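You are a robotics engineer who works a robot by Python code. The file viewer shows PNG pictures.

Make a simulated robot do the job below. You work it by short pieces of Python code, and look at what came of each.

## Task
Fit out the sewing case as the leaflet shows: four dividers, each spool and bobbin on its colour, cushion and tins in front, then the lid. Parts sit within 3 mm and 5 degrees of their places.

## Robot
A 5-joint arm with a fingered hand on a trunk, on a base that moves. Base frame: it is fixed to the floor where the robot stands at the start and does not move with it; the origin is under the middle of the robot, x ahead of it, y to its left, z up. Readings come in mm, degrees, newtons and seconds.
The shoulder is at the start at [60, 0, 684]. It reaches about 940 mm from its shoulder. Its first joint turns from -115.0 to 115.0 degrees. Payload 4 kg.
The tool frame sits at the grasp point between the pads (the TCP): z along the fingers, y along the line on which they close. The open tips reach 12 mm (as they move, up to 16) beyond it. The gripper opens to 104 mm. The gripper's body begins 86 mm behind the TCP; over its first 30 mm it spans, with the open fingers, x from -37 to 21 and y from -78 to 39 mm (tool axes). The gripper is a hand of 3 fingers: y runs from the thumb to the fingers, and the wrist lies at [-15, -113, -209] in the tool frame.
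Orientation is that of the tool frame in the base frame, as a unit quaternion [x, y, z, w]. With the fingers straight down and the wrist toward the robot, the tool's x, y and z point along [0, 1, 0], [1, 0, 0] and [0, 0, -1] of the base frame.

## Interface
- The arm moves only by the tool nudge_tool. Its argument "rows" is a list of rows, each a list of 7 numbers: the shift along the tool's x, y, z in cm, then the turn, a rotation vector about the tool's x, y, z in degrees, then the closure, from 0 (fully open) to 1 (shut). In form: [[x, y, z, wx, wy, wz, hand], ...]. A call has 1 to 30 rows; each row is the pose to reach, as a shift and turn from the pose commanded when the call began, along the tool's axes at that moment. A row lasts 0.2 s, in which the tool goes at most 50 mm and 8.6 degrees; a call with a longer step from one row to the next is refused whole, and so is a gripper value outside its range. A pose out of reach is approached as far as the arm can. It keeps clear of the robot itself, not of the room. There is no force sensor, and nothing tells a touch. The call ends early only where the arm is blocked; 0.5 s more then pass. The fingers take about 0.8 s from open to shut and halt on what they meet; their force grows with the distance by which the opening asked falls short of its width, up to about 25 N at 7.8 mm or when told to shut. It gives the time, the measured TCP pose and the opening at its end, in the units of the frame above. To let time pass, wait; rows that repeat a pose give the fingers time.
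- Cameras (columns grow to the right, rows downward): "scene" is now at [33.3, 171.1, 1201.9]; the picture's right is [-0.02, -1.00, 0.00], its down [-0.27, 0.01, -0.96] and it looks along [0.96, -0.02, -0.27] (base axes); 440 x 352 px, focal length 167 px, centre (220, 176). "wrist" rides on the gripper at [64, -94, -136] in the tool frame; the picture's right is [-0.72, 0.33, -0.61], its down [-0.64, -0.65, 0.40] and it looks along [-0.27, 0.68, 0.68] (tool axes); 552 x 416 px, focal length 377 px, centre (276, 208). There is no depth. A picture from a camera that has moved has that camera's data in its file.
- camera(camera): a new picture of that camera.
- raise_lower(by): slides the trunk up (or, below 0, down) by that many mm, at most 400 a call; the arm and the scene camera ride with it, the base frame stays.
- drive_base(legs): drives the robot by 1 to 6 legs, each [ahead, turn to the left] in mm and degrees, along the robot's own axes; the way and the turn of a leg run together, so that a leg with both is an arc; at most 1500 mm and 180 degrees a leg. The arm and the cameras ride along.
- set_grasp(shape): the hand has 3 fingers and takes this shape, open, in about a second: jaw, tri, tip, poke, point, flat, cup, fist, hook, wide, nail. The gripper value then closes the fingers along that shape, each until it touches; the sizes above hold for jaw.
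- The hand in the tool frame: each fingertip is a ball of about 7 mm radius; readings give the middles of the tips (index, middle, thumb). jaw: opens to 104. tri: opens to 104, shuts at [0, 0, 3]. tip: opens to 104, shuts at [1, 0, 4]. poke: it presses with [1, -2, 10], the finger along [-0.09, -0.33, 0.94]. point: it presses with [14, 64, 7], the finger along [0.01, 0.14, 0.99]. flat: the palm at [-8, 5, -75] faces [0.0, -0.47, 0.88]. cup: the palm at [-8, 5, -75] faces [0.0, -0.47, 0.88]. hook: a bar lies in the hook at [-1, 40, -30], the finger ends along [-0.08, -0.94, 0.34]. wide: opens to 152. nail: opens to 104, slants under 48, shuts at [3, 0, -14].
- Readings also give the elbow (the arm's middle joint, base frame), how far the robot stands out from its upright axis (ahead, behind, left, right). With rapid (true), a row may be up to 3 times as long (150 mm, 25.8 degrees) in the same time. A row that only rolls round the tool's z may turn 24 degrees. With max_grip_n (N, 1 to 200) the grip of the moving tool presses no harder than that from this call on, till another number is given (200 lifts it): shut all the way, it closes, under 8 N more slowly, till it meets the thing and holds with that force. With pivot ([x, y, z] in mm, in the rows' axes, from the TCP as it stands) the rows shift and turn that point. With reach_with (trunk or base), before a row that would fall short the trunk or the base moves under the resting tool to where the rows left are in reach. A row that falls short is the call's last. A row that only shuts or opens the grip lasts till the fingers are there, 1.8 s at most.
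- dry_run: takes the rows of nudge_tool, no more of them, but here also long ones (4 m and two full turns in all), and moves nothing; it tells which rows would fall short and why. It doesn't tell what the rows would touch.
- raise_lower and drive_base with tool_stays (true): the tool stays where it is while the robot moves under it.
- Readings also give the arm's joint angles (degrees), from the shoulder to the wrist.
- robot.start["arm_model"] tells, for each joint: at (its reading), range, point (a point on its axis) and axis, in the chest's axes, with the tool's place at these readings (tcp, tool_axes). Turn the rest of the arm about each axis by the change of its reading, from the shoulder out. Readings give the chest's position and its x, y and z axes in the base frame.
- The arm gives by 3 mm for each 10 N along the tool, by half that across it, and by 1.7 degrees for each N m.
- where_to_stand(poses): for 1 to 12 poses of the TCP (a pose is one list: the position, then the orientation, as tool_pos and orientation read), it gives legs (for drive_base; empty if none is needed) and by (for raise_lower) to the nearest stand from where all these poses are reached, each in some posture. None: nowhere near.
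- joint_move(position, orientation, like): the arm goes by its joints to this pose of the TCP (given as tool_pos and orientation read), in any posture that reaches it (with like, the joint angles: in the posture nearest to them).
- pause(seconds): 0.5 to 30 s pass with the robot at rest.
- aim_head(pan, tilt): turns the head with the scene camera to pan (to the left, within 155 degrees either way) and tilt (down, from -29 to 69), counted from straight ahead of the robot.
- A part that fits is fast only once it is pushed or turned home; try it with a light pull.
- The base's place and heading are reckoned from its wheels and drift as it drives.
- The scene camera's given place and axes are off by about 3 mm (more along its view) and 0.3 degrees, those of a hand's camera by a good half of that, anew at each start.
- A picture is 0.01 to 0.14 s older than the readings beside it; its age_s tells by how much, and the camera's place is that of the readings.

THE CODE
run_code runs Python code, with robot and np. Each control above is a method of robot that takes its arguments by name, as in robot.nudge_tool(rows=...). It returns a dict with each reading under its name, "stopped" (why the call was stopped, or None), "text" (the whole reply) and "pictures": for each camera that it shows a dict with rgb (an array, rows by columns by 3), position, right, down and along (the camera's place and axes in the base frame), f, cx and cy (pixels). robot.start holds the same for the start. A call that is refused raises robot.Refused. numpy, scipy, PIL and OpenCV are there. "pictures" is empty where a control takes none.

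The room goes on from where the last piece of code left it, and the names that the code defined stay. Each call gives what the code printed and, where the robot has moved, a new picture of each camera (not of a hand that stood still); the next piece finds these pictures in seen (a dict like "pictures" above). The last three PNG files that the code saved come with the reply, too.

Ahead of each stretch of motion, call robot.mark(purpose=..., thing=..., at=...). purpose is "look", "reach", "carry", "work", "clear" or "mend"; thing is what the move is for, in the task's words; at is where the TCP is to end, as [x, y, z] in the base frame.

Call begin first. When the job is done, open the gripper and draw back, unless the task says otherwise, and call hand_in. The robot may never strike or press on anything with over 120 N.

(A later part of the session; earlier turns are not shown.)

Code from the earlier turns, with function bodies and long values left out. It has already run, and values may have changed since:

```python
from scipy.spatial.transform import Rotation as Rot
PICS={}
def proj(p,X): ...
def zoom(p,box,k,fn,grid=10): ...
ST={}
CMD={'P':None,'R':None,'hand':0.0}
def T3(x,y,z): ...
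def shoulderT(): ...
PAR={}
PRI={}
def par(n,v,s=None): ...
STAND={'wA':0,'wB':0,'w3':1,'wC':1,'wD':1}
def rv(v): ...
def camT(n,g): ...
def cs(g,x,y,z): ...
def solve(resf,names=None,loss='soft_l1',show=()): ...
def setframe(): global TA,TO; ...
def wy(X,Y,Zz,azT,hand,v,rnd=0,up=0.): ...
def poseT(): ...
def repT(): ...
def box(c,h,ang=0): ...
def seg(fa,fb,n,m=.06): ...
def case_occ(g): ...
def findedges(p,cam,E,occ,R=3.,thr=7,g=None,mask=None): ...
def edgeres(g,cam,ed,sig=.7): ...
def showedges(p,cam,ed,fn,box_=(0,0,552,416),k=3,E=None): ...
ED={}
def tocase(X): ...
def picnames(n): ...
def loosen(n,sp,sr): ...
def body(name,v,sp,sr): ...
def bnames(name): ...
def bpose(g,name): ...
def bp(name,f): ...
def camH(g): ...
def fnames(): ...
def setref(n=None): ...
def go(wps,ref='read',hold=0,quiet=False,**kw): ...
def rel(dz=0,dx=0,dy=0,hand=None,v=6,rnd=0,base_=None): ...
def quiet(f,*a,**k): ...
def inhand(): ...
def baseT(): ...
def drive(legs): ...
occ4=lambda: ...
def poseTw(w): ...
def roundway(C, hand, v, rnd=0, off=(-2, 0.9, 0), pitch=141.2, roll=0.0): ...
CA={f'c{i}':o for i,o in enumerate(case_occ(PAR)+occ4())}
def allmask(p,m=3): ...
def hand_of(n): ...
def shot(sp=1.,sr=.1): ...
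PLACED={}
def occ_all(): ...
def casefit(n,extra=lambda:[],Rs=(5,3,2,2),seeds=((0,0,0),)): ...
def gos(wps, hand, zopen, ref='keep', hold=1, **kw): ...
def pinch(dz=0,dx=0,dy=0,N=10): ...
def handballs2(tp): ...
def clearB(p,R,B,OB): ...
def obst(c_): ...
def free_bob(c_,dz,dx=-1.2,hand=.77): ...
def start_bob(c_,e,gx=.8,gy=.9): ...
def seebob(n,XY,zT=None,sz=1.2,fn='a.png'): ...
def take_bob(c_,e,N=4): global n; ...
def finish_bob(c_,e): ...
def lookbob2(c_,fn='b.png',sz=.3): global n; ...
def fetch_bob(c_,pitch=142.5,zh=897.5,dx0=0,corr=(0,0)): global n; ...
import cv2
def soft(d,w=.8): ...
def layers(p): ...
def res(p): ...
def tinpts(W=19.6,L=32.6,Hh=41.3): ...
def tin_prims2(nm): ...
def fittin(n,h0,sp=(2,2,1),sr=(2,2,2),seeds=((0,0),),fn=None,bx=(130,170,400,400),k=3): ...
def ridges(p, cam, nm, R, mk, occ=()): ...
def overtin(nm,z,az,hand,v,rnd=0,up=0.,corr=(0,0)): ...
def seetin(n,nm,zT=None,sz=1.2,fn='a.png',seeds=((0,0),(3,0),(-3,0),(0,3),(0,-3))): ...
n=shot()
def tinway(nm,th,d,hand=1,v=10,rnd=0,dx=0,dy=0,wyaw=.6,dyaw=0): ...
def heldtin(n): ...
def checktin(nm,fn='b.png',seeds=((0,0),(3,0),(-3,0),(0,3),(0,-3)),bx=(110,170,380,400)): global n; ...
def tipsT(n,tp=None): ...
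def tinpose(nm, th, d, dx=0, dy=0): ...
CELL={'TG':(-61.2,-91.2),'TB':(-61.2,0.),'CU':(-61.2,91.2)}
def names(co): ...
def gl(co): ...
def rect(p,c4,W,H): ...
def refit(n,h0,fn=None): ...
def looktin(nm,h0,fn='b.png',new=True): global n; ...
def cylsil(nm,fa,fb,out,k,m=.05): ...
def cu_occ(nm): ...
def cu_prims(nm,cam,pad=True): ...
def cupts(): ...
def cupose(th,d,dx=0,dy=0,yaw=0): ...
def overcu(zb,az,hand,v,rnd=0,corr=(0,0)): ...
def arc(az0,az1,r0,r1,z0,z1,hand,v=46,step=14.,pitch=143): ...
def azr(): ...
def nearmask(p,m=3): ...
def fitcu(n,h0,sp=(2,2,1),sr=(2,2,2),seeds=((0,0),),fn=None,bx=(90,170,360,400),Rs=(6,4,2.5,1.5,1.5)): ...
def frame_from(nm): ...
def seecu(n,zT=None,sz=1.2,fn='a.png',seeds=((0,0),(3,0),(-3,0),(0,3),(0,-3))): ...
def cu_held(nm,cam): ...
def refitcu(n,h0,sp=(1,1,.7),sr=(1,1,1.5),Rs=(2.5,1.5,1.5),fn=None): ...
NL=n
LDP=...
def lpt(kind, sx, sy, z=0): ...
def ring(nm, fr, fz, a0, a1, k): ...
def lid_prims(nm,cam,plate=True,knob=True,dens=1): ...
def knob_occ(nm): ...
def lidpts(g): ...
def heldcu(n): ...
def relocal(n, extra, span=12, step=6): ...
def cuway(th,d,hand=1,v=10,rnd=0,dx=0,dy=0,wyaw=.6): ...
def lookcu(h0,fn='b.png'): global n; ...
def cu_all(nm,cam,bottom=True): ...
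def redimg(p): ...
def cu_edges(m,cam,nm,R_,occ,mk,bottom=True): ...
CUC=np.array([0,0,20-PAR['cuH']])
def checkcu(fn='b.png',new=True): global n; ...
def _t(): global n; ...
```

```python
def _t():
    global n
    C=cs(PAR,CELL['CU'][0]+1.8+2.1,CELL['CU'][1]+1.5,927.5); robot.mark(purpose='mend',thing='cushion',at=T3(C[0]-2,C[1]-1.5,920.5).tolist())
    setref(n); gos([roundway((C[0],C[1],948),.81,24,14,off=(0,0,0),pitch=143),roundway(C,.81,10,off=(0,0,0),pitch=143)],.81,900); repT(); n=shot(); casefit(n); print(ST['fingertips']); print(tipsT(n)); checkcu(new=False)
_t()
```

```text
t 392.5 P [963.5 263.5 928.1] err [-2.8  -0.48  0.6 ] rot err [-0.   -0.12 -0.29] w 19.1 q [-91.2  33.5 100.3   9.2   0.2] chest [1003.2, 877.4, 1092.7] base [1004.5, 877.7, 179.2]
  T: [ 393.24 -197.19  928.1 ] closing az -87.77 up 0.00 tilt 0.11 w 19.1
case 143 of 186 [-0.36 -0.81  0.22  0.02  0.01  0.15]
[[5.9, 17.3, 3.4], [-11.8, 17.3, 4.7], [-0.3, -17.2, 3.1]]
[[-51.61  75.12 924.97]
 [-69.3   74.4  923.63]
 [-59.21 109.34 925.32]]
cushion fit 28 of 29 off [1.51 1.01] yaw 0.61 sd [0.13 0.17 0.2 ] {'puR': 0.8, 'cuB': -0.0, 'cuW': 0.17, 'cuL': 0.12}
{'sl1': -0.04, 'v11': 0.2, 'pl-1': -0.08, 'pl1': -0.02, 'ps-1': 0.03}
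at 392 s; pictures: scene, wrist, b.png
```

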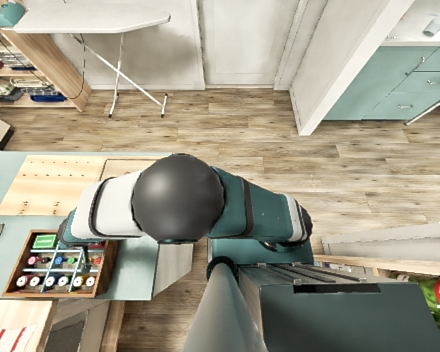

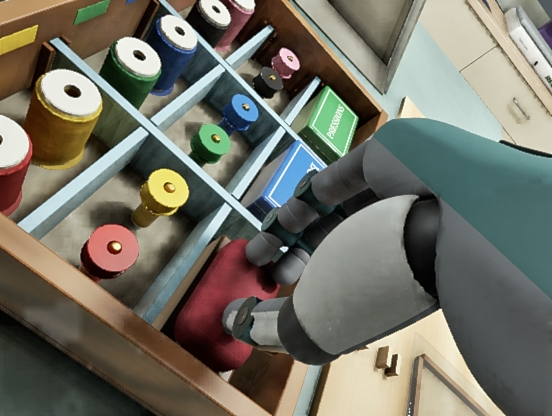

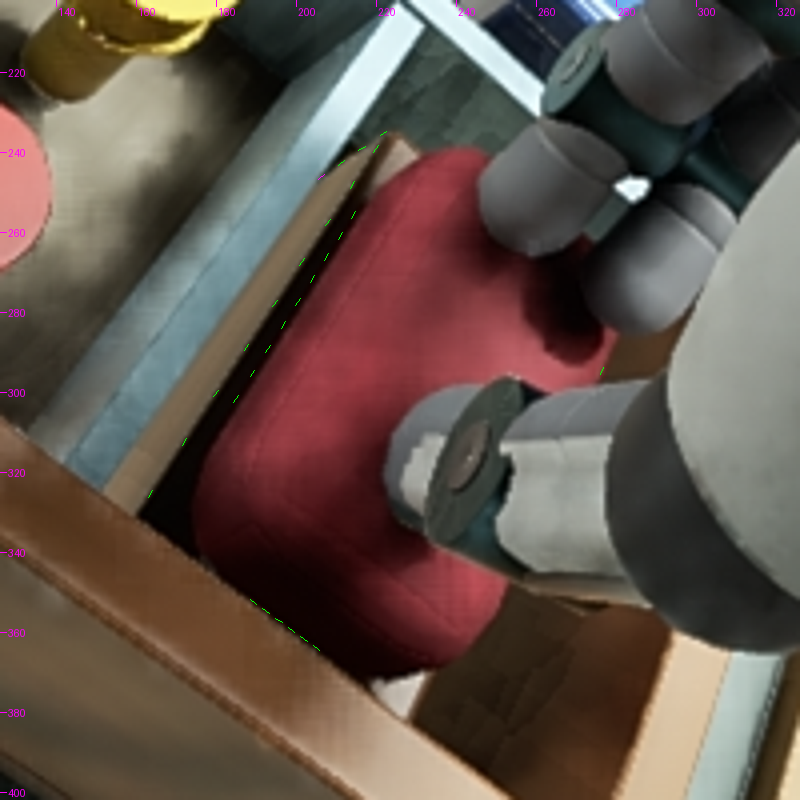

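```python
def _t():
    global n
    go([rel(-7.5,v=4),rel(-7.5,dx=-2,dy=-1.5,v=1.2)],ref='keep',hold=1); n=shot(); casefit(n); print(ST['fingertips']); print(tipsT(n)); checkcu(new=False)
_t()
```

```text
t 393.7 P [963.  263.3 927. ] err [-1.26  0.75  7.  ] rot err [-0.01 -0.12 -0.21] w 21.0 q [-91.1  34.   99.7   9.4   0.2] chest [1003.5, 879.4, 1093.3] base [1004.5, 877.7, 179.3]
case 142 of 184 [-1.35  0.31  1.04  0.07  0.04  0.15]
[[6.4, 15.5, 4.6], [-11.8, 17.3, 4.7], [1.2, -18.4, 2.9]]
[[-51.77  75.86 923.05]
 [-69.88  73.36 922.9 ]
 [-58.28 109.53 924.78]]
cushion fit 28 of 30 off [1.6  1.33] yaw 0.57 sd [0.11 0.14 0.2 ] {'puR': 0.63, 'cuB': -0.0, 'cuW': 0.02, 'cuL': 0.06}
{'sl1': -0.03, 'v11': 0.14, 'pl-1': 0.0, 'pl1': -0.0, 'ps-1': 0.02}
at 394 s; pictures: scene, wrist, b.png
```

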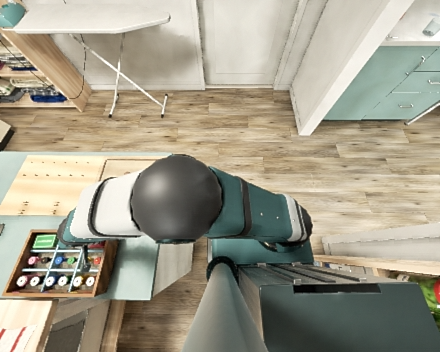

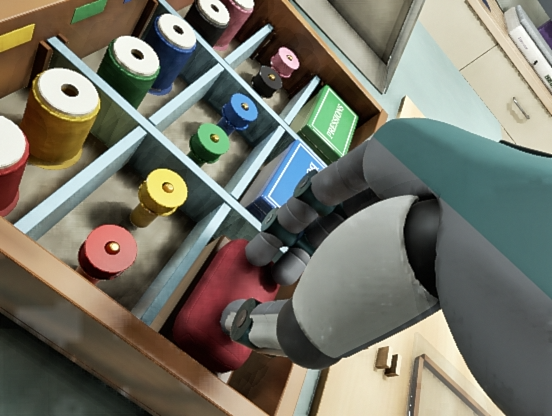

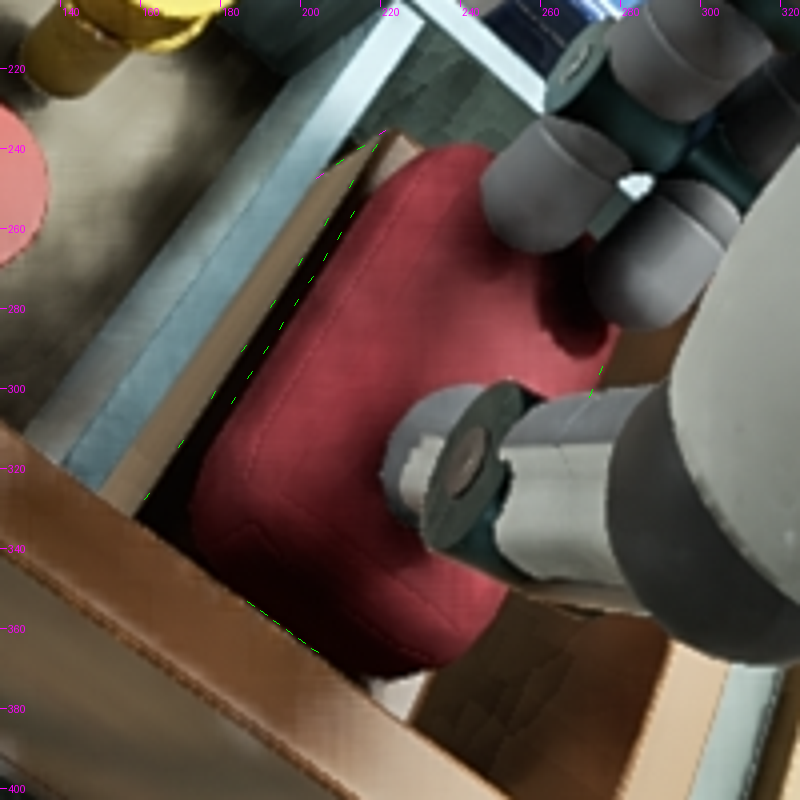

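```python
def _t():
    global n
    go([rel(5.3,v=3),rel(5.3,dx=-.9,dy=-.4,v=1.)],ref='keep',hold=1); n=shot(); casefit(n); print(ST['fingertips']); print(tipsT(n)); checkcu(new=False)
_t()
```

```text
t 394.6 P [962.8 261.5 926.5] err [-0.54 -0.68  1.2 ] rot err [ 0.07 -0.13 -0.1 ] w 19.3 q [-91.1  33.9  99.7   9.3   0.2] chest [1002.7, 878.3, 1092.3] base [1004.5, 877.7, 179.2]
case 144 of 183 [-1.28 -0.84  1.1   0.02  0.04  0.16]
[[6.4, 15.5, 4.6], [-11.8, 17.3, 4.7], [-0.6, -17.7, 3.5]]
[[-52.41  74.84 923.49]
 [-70.53  72.32 923.37]
 [-60.72 107.74 924.6 ]]
cushion fit 27 of 29 off [1.31 1.44] yaw 0.65 sd [0.13 0.16 0.2 ] {'puR': 0.75, 'cuB': -0.0, 'cuW': 0.14, 'cuL': 0.1}
{'sl1': -0.03, 'v11': 0.21, 'pl-1': -0.07, 'pl1': -0.01, 'ps-1': 0.02}
at 395 s; pictures: scene, wrist, b.png
```

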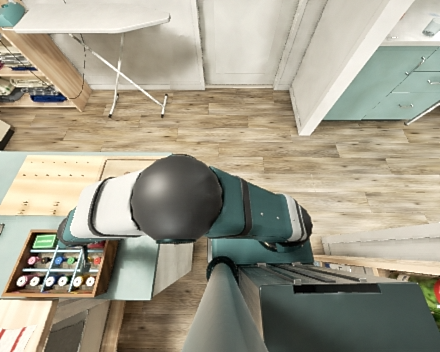

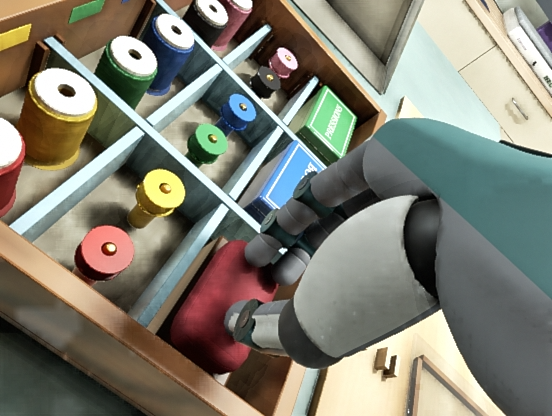

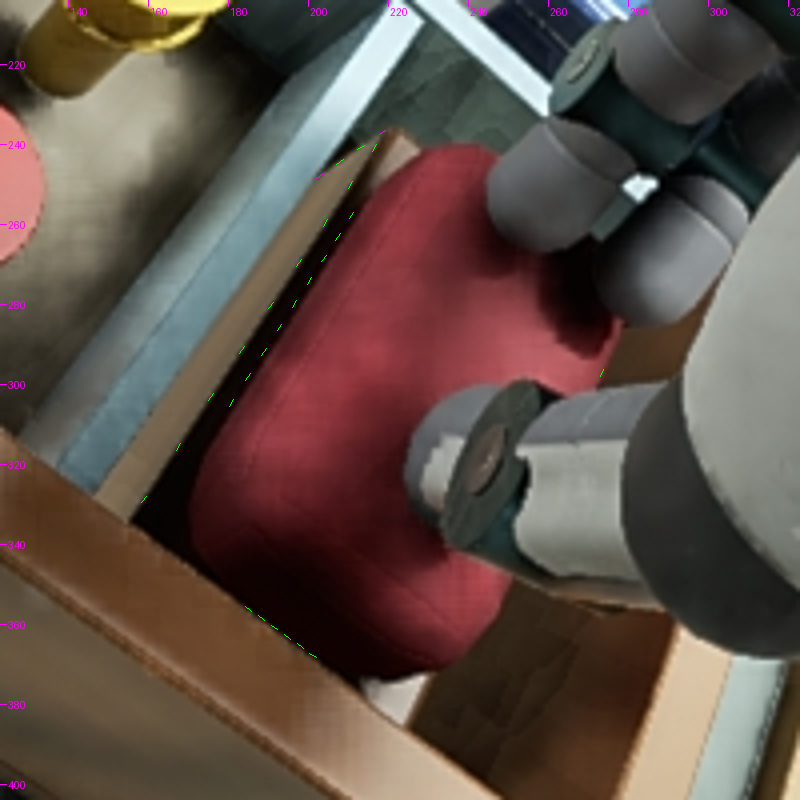

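```python
def _t():
    global n
    go([rel(-1.3,v=1.5),rel(-1.3,dx=-1.9,dy=-1.6,v=1.)],ref='keep',hold=1); n=shot(); casefit(n); print(ST['fingertips']); print(tipsT(n)); checkcu(new=False)
_t()
```

```text
t 395.8 P [961.4 259.7 926.2] err [ 0.   -0.93  2.2 ] rot err [ 0.03 -0.01 -0.11] w 21.6 q [-90.9  34.2  99.3   9.4   0. ] chest [1002.7, 878.1, 1092.3] base [1004.5, 877.7, 179.2]
case 137 of 180 [-0.12 -0.51  1.03  0.08  0.01  0.13]
[[6.2, 17.5, 3.9], [-11.8, 17.3, 4.7], [0.5, -18.0, 3.1]]
[[-54.07  70.39 924.11]
 [-72.07  69.89 923.34]
 [-61.14 105.64 924.94]]
cushion fit 28 of 30 off [1.2  1.73] yaw 0.71 sd [0.1  0.13 0.2 ] {'puR': 0.79, 'cuB': -0.0, 'cuW': 0.19, 'cuL': 0.17}
{'sl1': -0.06, 'v11': 0.38, 'pl-1': -0.02, 'pl1': -0.02, 'ps-1': 0.04}
at 396 s; pictures: scene, wrist, b.png
```

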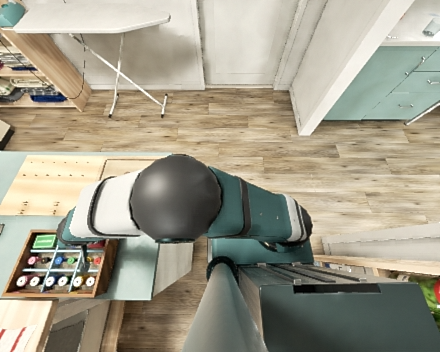

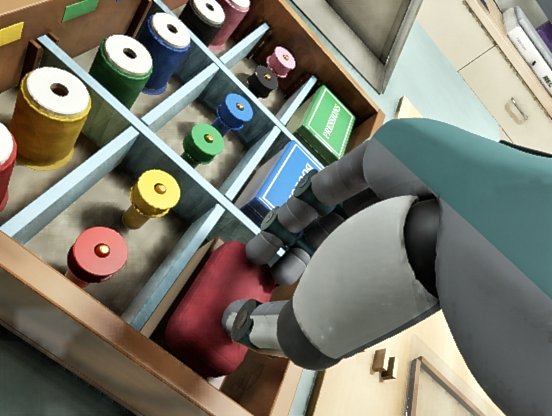

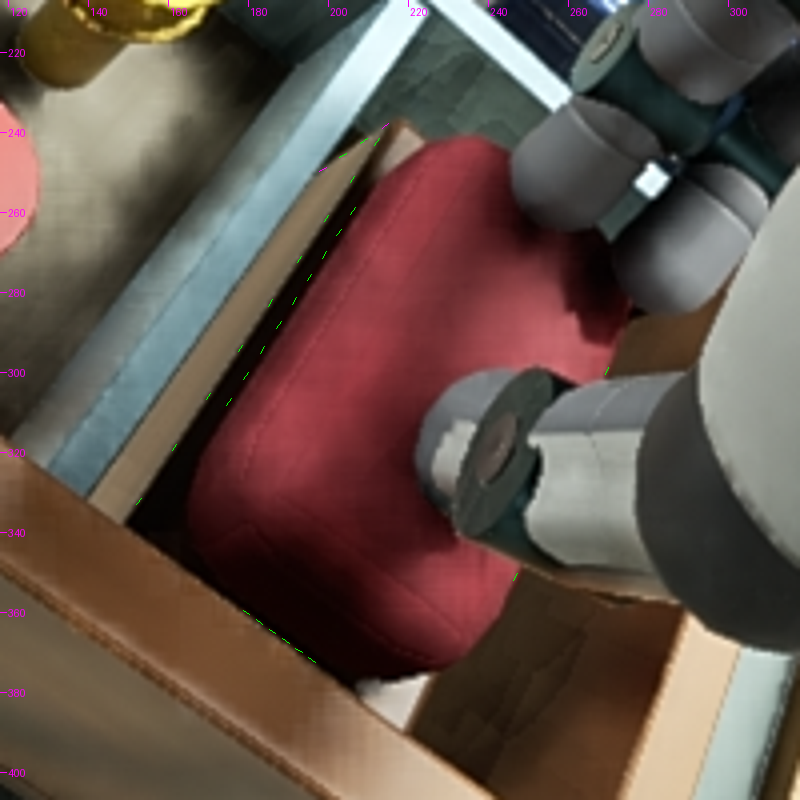

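```python
def _t():
    global n
    OB=dict(CA); OB.update(PLACED); OB.pop('CU'); tp=np.array([[6,8.5,4],[-11.3,8.5,4.2],[0,-9,3]])
    w=roundway(cs(PAR,-31.3,92.7,913.3),.97,7,off=tp[1],pitch=143); p,R,q=poseTw(w); print(clearB(p,R,handballs2(tp),OB),clearB(p+[-7,0,0],R,handballs2(tp),OB))
    w1=roundway(cs(PAR,-31.3,92.7,929),.97,16,8,off=tp[1],pitch=143)
    robot.mark(purpose='mend',thing='cushion',at=w[0].tolist())
    # the fingers rest on the pad: count from where the hand would be without that touch
    setref(n); CMD['P'][2]-=1.5
    gos([rel(7,v=7,rnd=2),w1,w],.97,930); repT(); n=shot(); casefit(n); print(ST['fingertips']); print(tipsT(n)); checkcu(new=False)
_t()
```

```text
[(2.2, 'c31'), (5.5, 'c1')] [(2.9, 'c31'), (5.5, 'c1')]
t 397.2 P [1000.1  274.7  915.4] err [-2.83  2.2  -2.1 ] rot err [-0.22 -0.02 -0.36] w 3.7 q [-94.7  33.9 102.2   6.8   0.1] chest [1002.6, 877.9, 1092.4] base [1004.5, 877.7, 179.2]
  T: [ 429.47 -184.86  915.4 ] closing az -84.33 up 0.23 tilt -0.01 w 3.7
case 176 of 210 [ 0.11  0.72 -0.44 -0.08  0.08  0.12]
[[6.2, 8.4, 3.9], [-11.2, 9.4, 3.6], [0.0, -8.4, 3.1]]
[[-15.    94.64 911.7 ]
 [-32.21  91.88 911.99]
 [-22.87 110.73 912.45]]
cushion fit 5 of 7 off [ 0.83 -0.04] yaw -2.78 sd [0.66 4.   1.32] {'puR': 0.47, 'cuB': 0.0, 'cuW': 0.04, 'cuL': 0.0}
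{'sl1': 0.03, 'pl-1': -0.09}
at 397 s; pictures: scene, wrist, b.png
```

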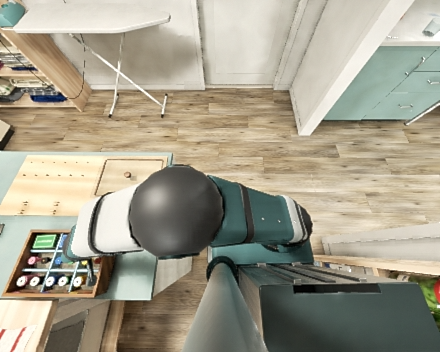

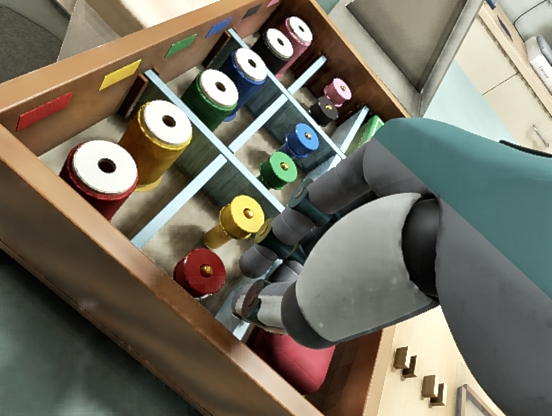

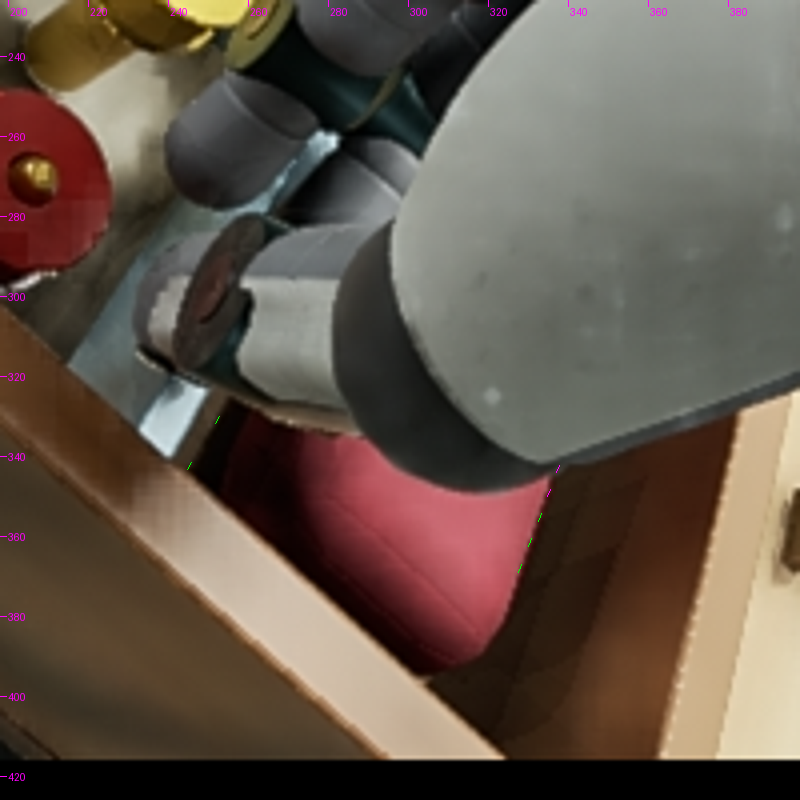

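```python
def trackcu(fn='b.png'):
    cam=camT(n,PAR); mk=allmask(PICS[n],1); c0=cs(PAR,CELL['CU'][0]+1.,CELL['CU'][1]+1.4,PAR['zf']+PAR['cuH']); out=[]; EE=[]
    for key in ('pl-1','sl1'):
        body('Q',[*c0,0,0,PAR['ca']-89.4],3,.01)
        for R_ in (6,3,2):
            f=cylsil('Q',lambda g:(-g['puL'],-g['puW'],g['puZ']),lambda g:(0,-g['puW'],g['puZ']),(0,-1,0),12,.1) if key=='pl-1' else seg(bp('Q',lambda g:(-g['cuL'],g['cuW'],-g['cuB'])),bp('Q',lambda g:(0,g['cuW'],-g['cuB'])),16,.05)
            ed=findedges(PICS[n],cam,{key:f},case_occ(PAR)[:8]+occ4(),R_,thr=6,mask=mk)
            if ed: quiet(solve,lambda g:edgeres(g,cam,ed,.5),['Qx'])
        out.append((key,round(float(tocase(bpose(PAR,'Q')[0])[0]-CELL['CU'][0]),2),len(edgeres(PAR,cam,ed)))); EE+=ed
    print(out); showedges(PICS[n],cam,EE,fn,(210,290,370,410),5)
def _t():
    global n
    trackcu('a.png'); go([rel(.5,dx=-4,v=1.3)],ref='keep',hold=1); n=shot(); casefit(n); print(ST['fingertips']); print(tipsT(n)); trackcu()
_t()
```

```text
[('pl-1', 0.96, 12), ('sl1', 2.27, 6)]
t 398.3 P [995.6 274.2 915.9] err [-3.33  1.57 -2.1 ] rot err [-0.11 -0.12 -0.45] w 4.6 q [-94.3  33.7 102.4   6.7   0.2] chest [1002.7, 878.0, 1092.3] base [1004.5, 877.7, 179.3]
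case 177 of 205 [-0.46  0.26 -0.18 -0.07  0.02  0.13]
[[5.4, 9.0, 3.3], [-11.2, 9.4, 3.6], [1.5, -7.9, 3.0]]
[[-19.11  94.61 912.13]
 [-35.6   92.64 911.8 ]
 [-24.6  111.06 912.38]]
[('pl-1', -0.64, 12), ('sl1', 0.31, 5)]
at 398 s; pictures: scene, wrist, a.png, b.png
```

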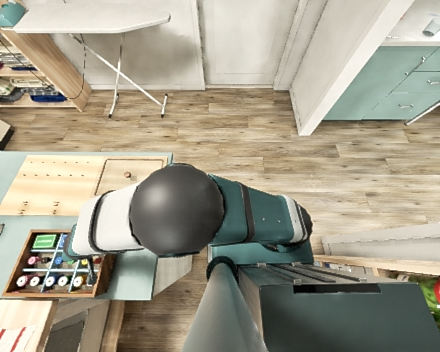

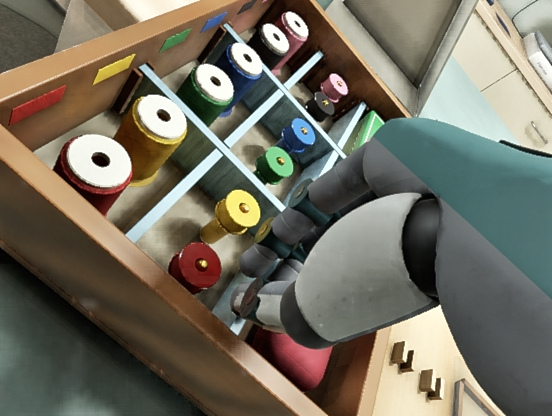

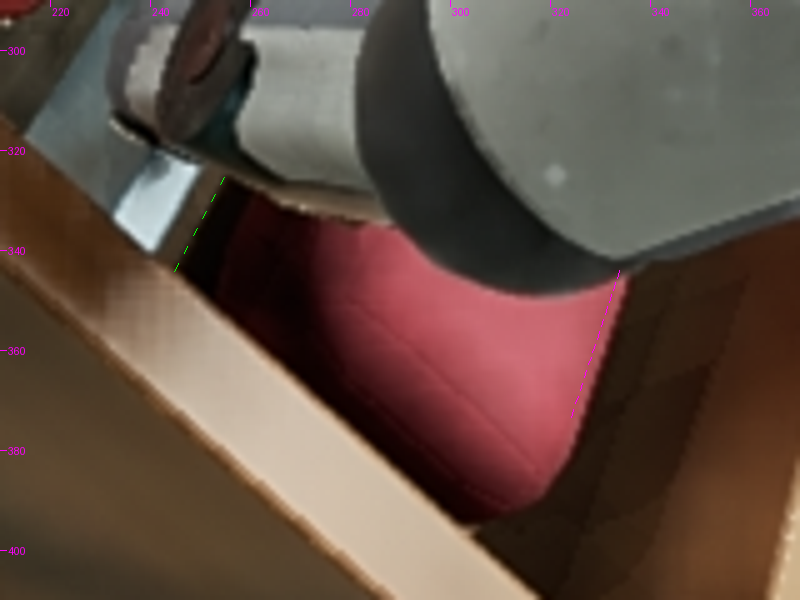

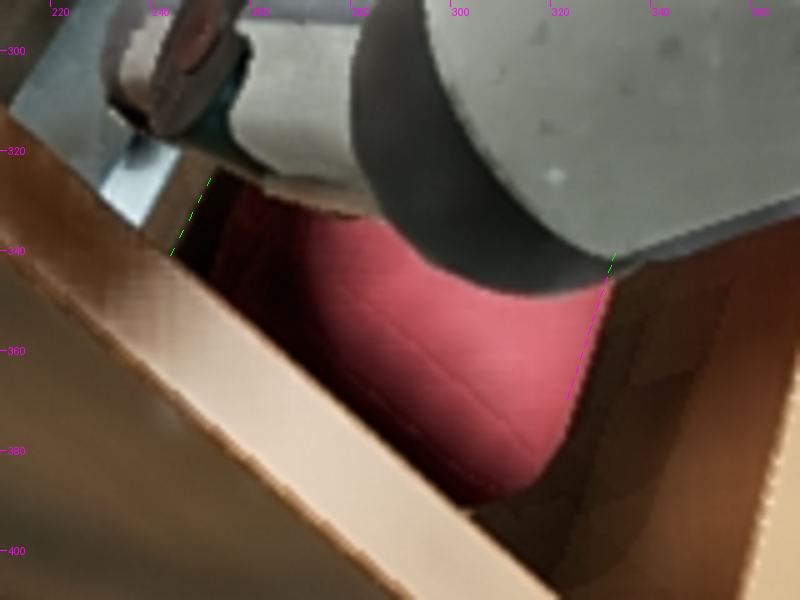

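```python
def _t():
    global n
    robot.mark(purpose='clear',thing='cushion',at=T3(370,-160,975).tolist())
    setref(n); S=shoulderT(); w=wy(S[0]+17,-162,974,-90,.625,24)
    gos([rel(4,dx=1.5,v=7,rnd=1),rel(32,dx=2,v=20,rnd=12),w],.625,948); repT(); n=shot(); casefit(n)
    PAR['CUx'],PAR['CUy']=cs(PAR,CELL['CU'][0],CELL['CU'][1]+1.3,0)[:2]; PAR['CUc']=-89.5; checkcu(new=False)
    cam=camT(n,PAR); mk=allmask(PICS[n],3)
    for nm in ('TB','TG'):
        h=[PAR[k] for k in bnames(nm)]; h[2]=911.; body('Q',h,(3,3,.3),(.1,.1,3))
        for R_ in (3,2,1.3):
            ed=ridges(PICS[n],cam,'Q',R_,mk); SD=quiet(solve,lambda g:edgeres(g,cam,ed,.5),bnames('Q'))
        print(nm,tocase(bpose(PAR,'Q')[0])-CELL[nm],[round(PAR[k],2) for k in bnames('Q')[2:]],len(edgeres(PAR,cam,ed)))
    zoom(PICS[n],(0,0,350,330),4,'a.png',0)
_t()
```

```text
t 400.2 P [939.  300.4 973.4] err [-2.78  1.02 -0.6 ] rot err [ 0.    0.13 -0.06] w 39.0 q [-88.7  24.3 106.7  12.   -0.1] chest [1002.6, 877.8, 1092.3] base [1004.5, 877.7, 179.2]
  T: [ 367.61 -161.06  973.4 ] closing az -90.06 up 0.00 tilt 0.00 w 39.0
case 158 of 202 [-0.38  0.22  0.9  -0.01 -0.03  0.17]
cushion fit 34 of 37 off [-0.36  1.78] yaw 1.34 sd [0.08 0.2  0.22] {'puR': 0.65, 'cuB': -0.0, 'cuW': -0.43, 'cuL': 0.04}
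{'sl1': -0.12, 'v11': 0.16, 'ps1': 0.02, 'pl-1': 0.08, 'pl1': 0.05}
TB [-1.02 -1.1 ] [911.16, 0.05, -0.05, 0.11] 31
TG [ 0.53 -0.79] [910.99, -0.05, 0.22, 3.63] 38
at 400 s; pictures: scene, wrist, b.png, a.png
```

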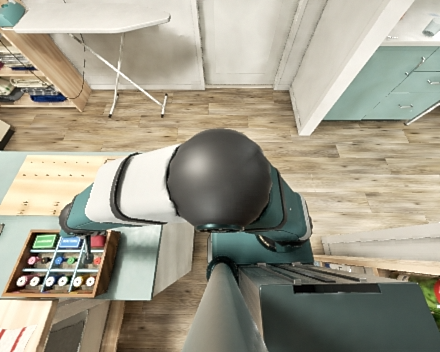

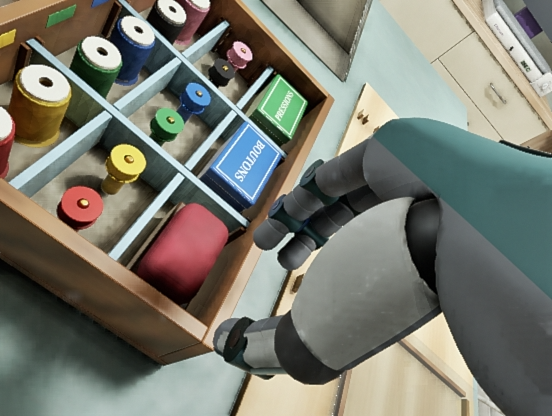

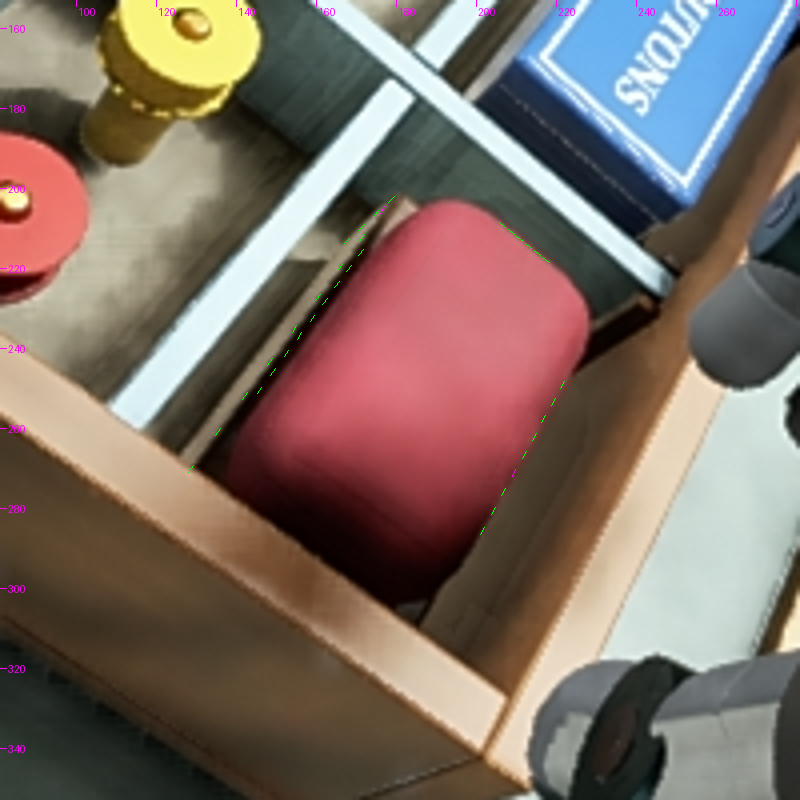

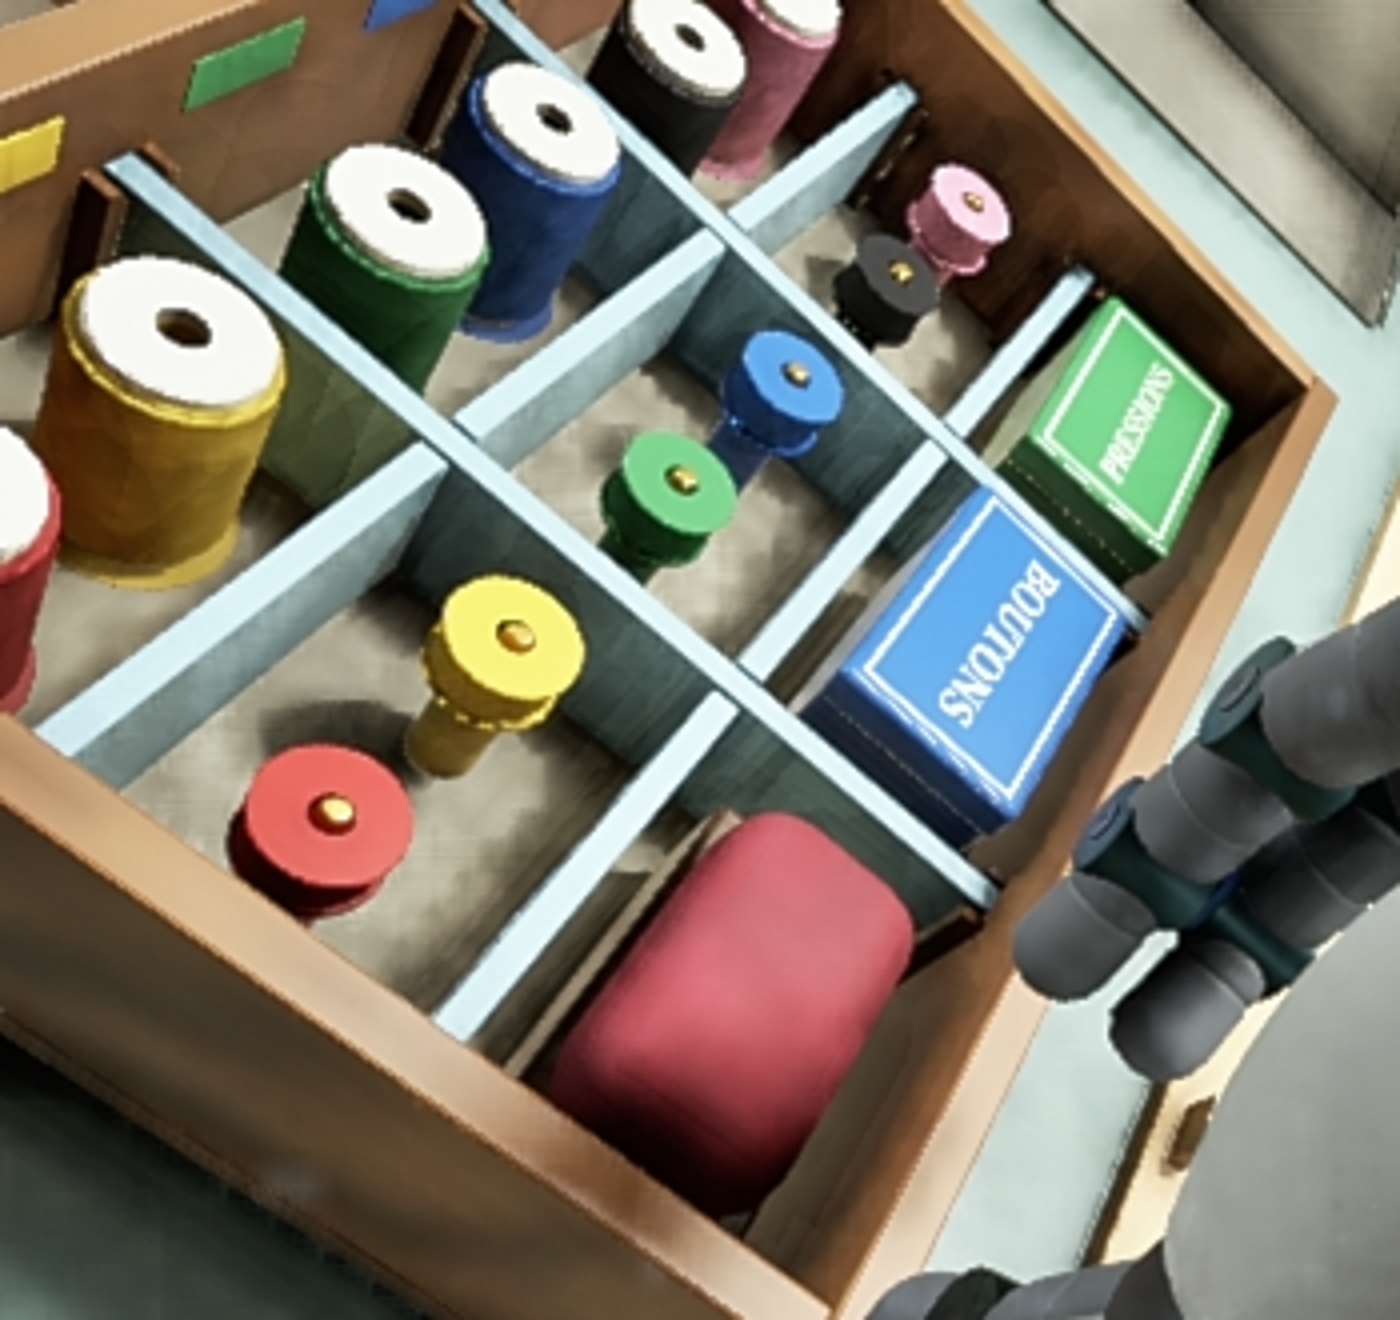

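```python
def _t():
    global n
    robot.mark(purpose='reach',thing='lid',at=T3(PAR['LDx'],PAR['LDy'],896).tolist())
    drive([[poseT()[0][0]-PAR['LDx'],0]]); repT()
    go([roundway((PAR['LDx'],-160,926),.625,20,off=(-2,0,0),pitch=143)],hold=1); repT(); n=shot(1.5,.15)
    zoom(PICS[n],(190,210,330,350),7,'a.png',10)
_t()
```

```text
plan [ 177.06  413.94 -179.03]
None t 402.2 base T [ 175.98  412.08 -178.63]
  T: [ 132.11 -168.15  972.9 ] closing az -89.95 up 0.00 tilt 0.00 w 39.0
t 403.4 P [701.8 310.7 927. ] err [-1.17  1.93  1.  ] rot err [ 0.    0.14 -0.13] w 39.0 q [-88.6  27.9 110.5   4.7  -0.2] chest [765.2, 879.8, 1093.3] base [765.3, 879.2, 179.6]
  T: [ 130.2  -158.11  927.  ] closing az -90.06 up 0.00 tilt -0.11 w 39.0
at 403 s; pictures: scene, wrist, a.png
```

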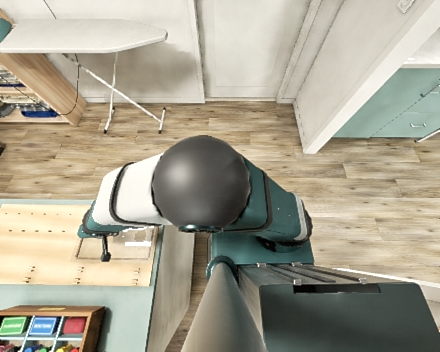

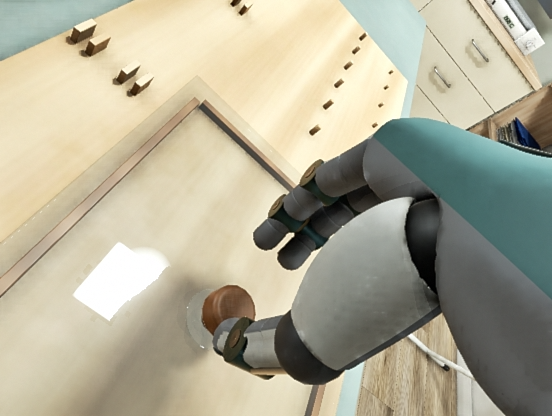

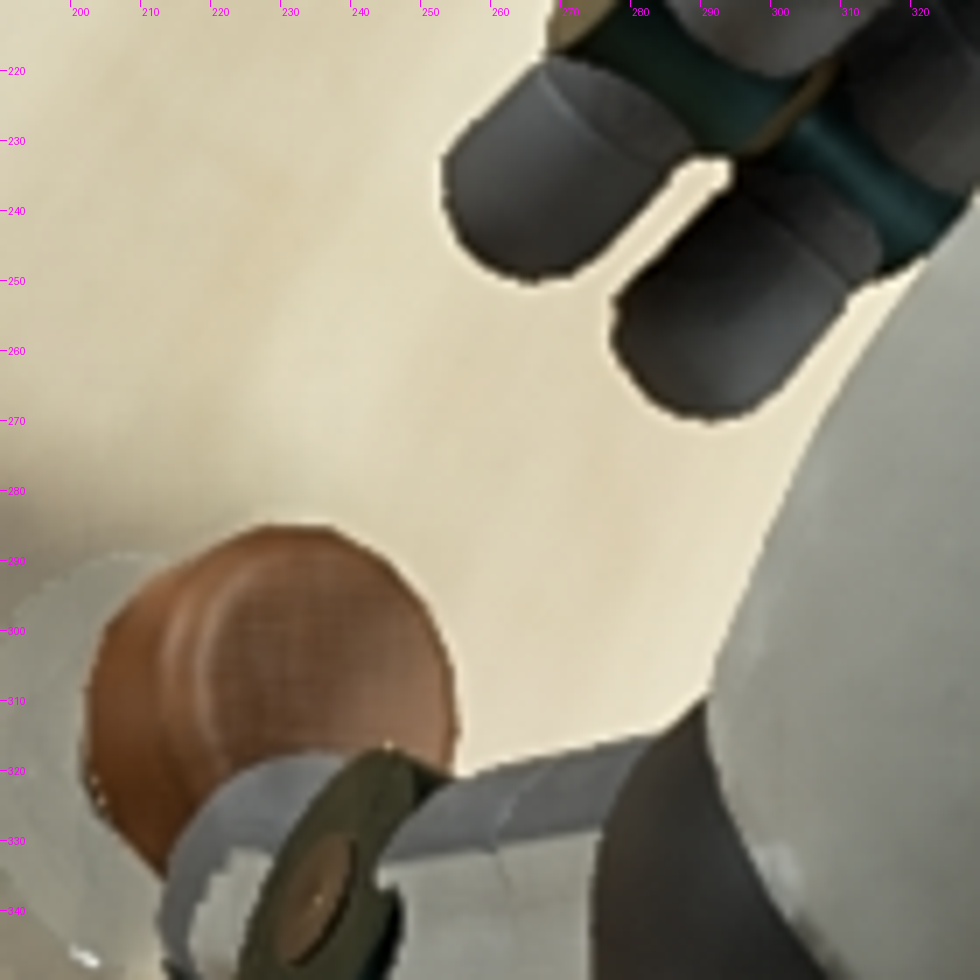

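```python
NK=n
def _t():
    print(n,[(m,STAND[m]) for m in list(PICS)[-14:]])
    for k,s in zip(fnames(),(6,6,.5)): PRI[k]=(PAR[k],s)
    PAR['lpB']=133.8; PAR['ldB']=143.5; PAR['LDy']=-156.3
    for k,v,s in (('knR',13,1.5),('knH',24,4),('knL',13,3),('knB',2,.7),('lpH',5.5,.7)): par(k,v,s)
    ms=['p122','p107','p77','p61','p68','p113',NL,NK,'p138','p140','p141']
    fn=['ox16','oy16','oa16']+fnames()
    for m in ms: 
        if m not in ('p138','p140','p141'): loosen(m,1.5,.12)
    free=sum([picnames(m) for m in ms if m not in ('p138','p140','p141')],[])
    c=camT(NK,PAR); print(proj(c,bp('LD',lambda g:(0,0,g['knH']))(PAR)),proj(c,bp('LD',lpt('p',1,-1))(PAR)))
    def pts(g):
        c=camT(NK,g); return np.concatenate([lidpts(g),(proj(c,bp('LD',lambda g:(0,0,g['knH']))(g))[0]-(235.5,307.5))/1.5,(proj(c,bp('LD',lpt('p',1,-1))(g))[0]-(197,75.5))/1.])
    N_=['LDx','LDy','LDz','LDc']+list(LDP)
    solve(pts,N_+fn+free,show=N_+fn)
    for R_ in (5,3,2,1.5):
        eds={m:findedges(PICS[m],camT(m,PAR),lid_prims('LD',camT(m,PAR),knob=m in (NL,NK)),knob_occ('LD')+case_occ(PAR)[:8],R_,thr=5,mask=allmask(PICS[m],3)|(cumask if m==NL else 0)) for m in ms}
        solve(lambda g:np.concatenate([edgeres(g,camT(m,g),eds[m],.6) for m in ms]+[lidpts(g)]+[[(g['LDz']-g['lpH']-869.5)/.3]]*4),N_+fn+free,show=N_+fn if R_<2 else ())
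    setframe(); print({m:len(edgeres(PAR,camT(m,PAR),eds[m])) for m in ms}); print([round(PAR[k],2) for k in picnames(NK)],baseT())
    showedges(PICS[NK],camT(NK,PAR),eds[NK],'a.png',(0,60,350,416),4); showedges(PICS['p141'],camT('p141',PAR),eds['p141'],'b.png',(300,300,500,416),5)
cumask=np.zeros((416,552),np.uint8); cv2.fillPoly(cumask,[np.array([(155,340),(216,234),(243,217),(310,220),(310,380),(200,375)],np.int32)],1)
_t()
```

```text
p149 [('p136', 16), ('p137', 17), ('p138', 17), ('p139', 17), ('p140', 17), ('p141', 17), ('p142', 17), ('p143', 17), ('p144', 17), ('p145', 17), ('p146', 17), ('p147', 17), ('p148', 17), ('p149', 18)]
[[229.38 302.98]] [[195.4   71.52]]
n 75 rms 0.57 | LDx=129.30(1.10) LDy=-157.23(1.72) LDz=874.94(0.37) LDc=-0.45(0.32) lpA=88.81(0.45) lpB=132.91(1.51) lpW=4.90(0.10) lpG=1.22(0.08) lpH=5.42(0.25) ldA=98.58(0.47) ldB=142.42(1.51) ldT=3.10(0.24) knR=13.00(1.50) knH=26.05(2.41) knL=13.00(3.00) knB=2.00(0.70) ox16=577.45(2.50) oy16=474.29(2.51) oa16=-1.71(0.36) ox18=573.82(2.48) oy18=474.76(2.31) oa18=-1.75(0.38)
n 572 rms 2.02 | 
n 570 rms 1.2 | 
n 579 rms 0.6 | 
n 582 rms 0.54 | LDx=127.62(0.27) LDy=-155.84(0.33) LDz=875.44(0.14) LDc=-0.17(0.06) lpA=88.61(0.19) lpB=133.15(0.32) lpW=5.05(0.05) lpG=1.19(0.06) lpH=6.01(0.08) ldA=98.25(0.21) ldB=142.63(0.34) ldT=3.48(0.12) knR=12.95(0.26) knH=26.99(0.30) knL=13.95(0.43) knB=2.58(0.33) ox16=579.51(1.58) oy16=474.34(1.71) oa16=-1.92(0.14) ox18=576.28(1.54) oy18=475.56(1.62) oa18=-1.94(0.15)
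{'p122': 7, 'p107': 6, 'p77': 71, 'p61': 19, 'p68': 47, 'p113': 27, 'p136': 152, 'p149': 77, 'p138': 36, 'p140': 18, 'p141': 47}
[0.02, -0.18, -1.05, 0.03, -0.02, 0.01] [ 175.27  409.79 -178.46]
at 403 s; pictures: a.png, b.png
```

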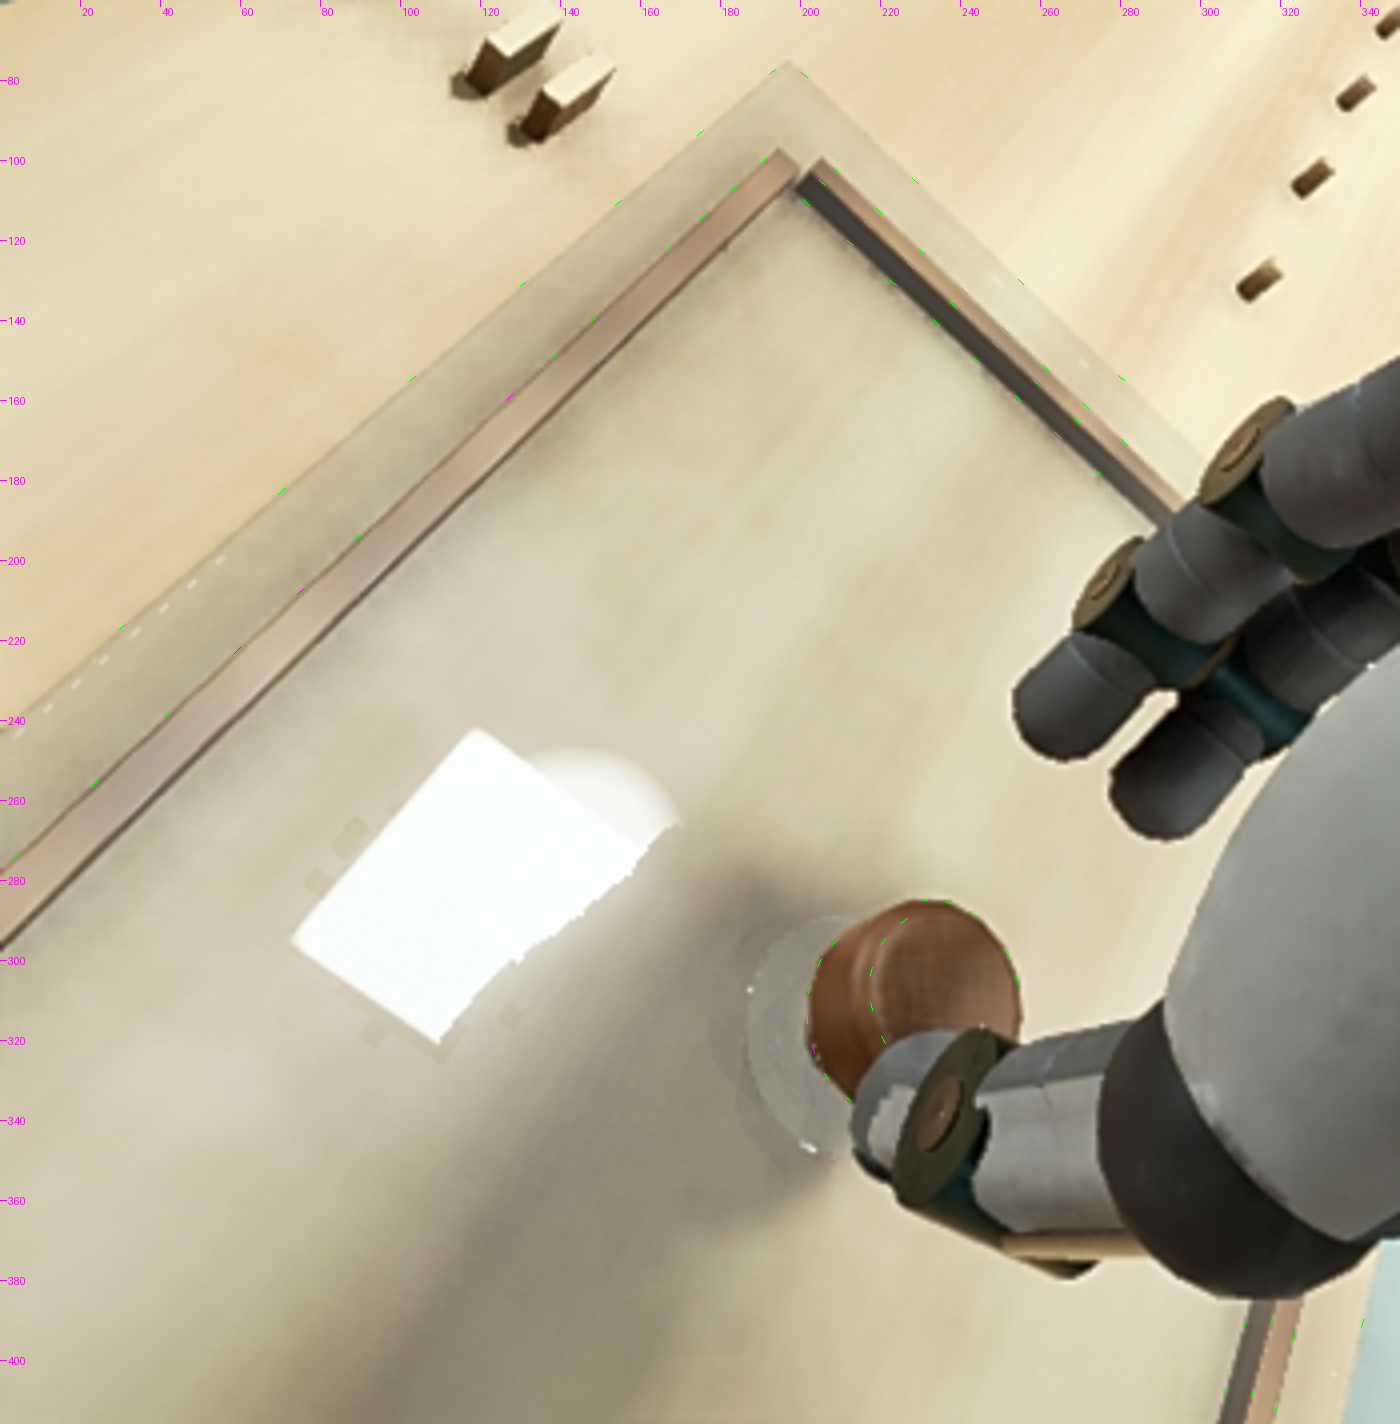

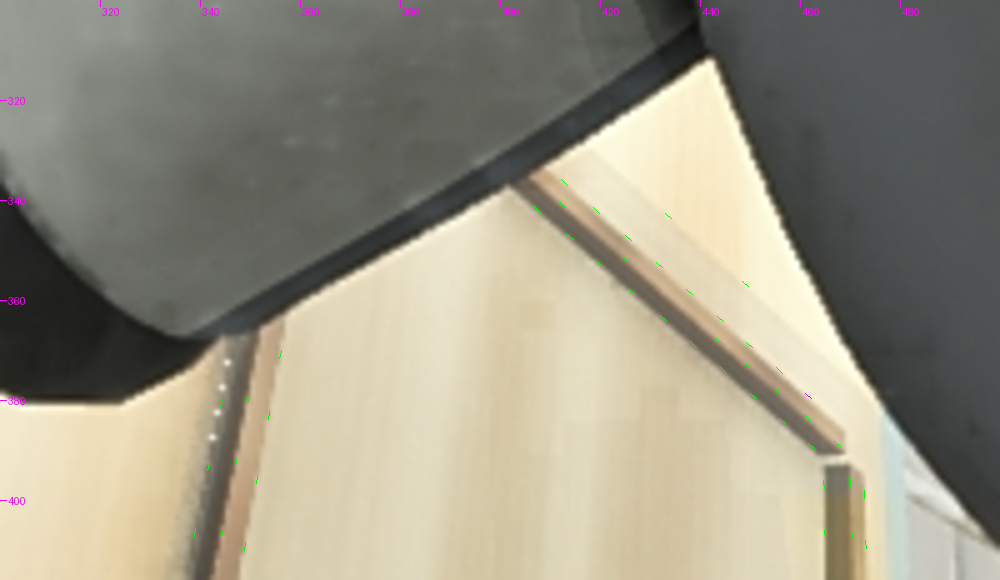

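```python
for k_ in LDP: par(k_,PAR[k_],.05)
OFK=np.array([1.2,-2.2,-23.5])   # where the lid's origin (underside of the plate) is to lie in the hand
def fitlid(n,h0,sp=(2,2,1),sr=(1,1,1),Rs=(5,3,2,1.5),fn=None,occ=lambda:[],plate=True,quiet_=False):
    cam=camH(PAR); mk=allmask(PICS[n],3); body('H',h0,sp,sr)
    for R_ in Rs:
        ed=findedges(PICS[n],cam,lid_prims('H',cam,plate=plate),knob_occ('H'),R_,thr=5,mask=mk); SD=quiet(solve,lambda g:edgeres(g,cam,ed,.5),bnames('H'))
    r_=edgeres(PAR,cam,ed,.5); print('lid fit',(np.abs(r_)<1).sum(),'of',len(r_),inhand(),'sd',np.array([SD[k] for k in bnames('H')]))
    if fn: showedges(PICS[n],cam,ed,fn,(0,30,400,416),3)
    return ed
def inH(n,nm):
    p,RH=hand_of(n); o,M=bpose(PAR,nm); Mh=RH.T@M; c=np.degrees(np.arctan2(Mh[1,0],Mh[0,0])); ab=np.degrees(Rot.from_matrix(rv([0,0,-c])@Mh).as_rotvec()); return np.r_[RH.T@(o-p),ab[:2],c]
def _t():
    global n
    h=inH(n,'LD'); RH=hand_of(n)[1]; e=RH@(h[:3]-OFK); print(h,'to go',e)
    go([rel(-8,dx=e[0],dy=e[1],v=8,rnd=3),rel(e[2],dx=e[0],dy=e[1],v=7)],ref='keep',hold=1); n=shot()
    fitlid(n,[*OFK,*h[3:]],(3,3,1.5),(.3,.3,.5),(7,4,2,1.5),'b.png'); e=inhand()[:3]-OFK; print('left',e,ST['fingertips'])
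    assert np.hypot(*e[:2])<2.3 and abs(e[2])<2
    h0=inhand(); pinch(N=18); n=shot(); fitlid(n,h0,fn='a.png')
_t()
```

```text
[ -4.73  -4.09 -50.11  -0.12  -0.1   89.65] to go [ -1.96   5.98 -26.59]
t 405.4 P [700.2 315.1 900.6] err [-1.01  0.29  1.19] rot err [0.11 0.23 0.21] w 39.0 q [-88.4  30.4 111.7   0.9  -0.3] chest [765.2, 879.8, 1093.3] base [765.3, 879.2, 179.6]
lid fit 68 of 72 [ -0.61  -2.76 -24.85  -0.05  -0.31  89.67] sd [0.17 0.05 0.12 0.06 0.08 0.05]
left [-1.81 -0.56 -1.35] [[6.6, 27.3, 3.8], [-11.1, 27.1, 3.2], [-0.1, -27.0, 2.3]]
407.2 19.1 [[5.9, 13.6, 3.3], [-10.8, 15.4, 4.2], [0.1, -18.0, 1.5]]
lid fit 66 of 69 [  0.46  -3.09 -24.58   0.3   -0.37  89.72] sd [0.32 0.06 0.15 0.08 0.1  0.05]
at 407 s; pictures: scene, wrist, b.png, a.png
```

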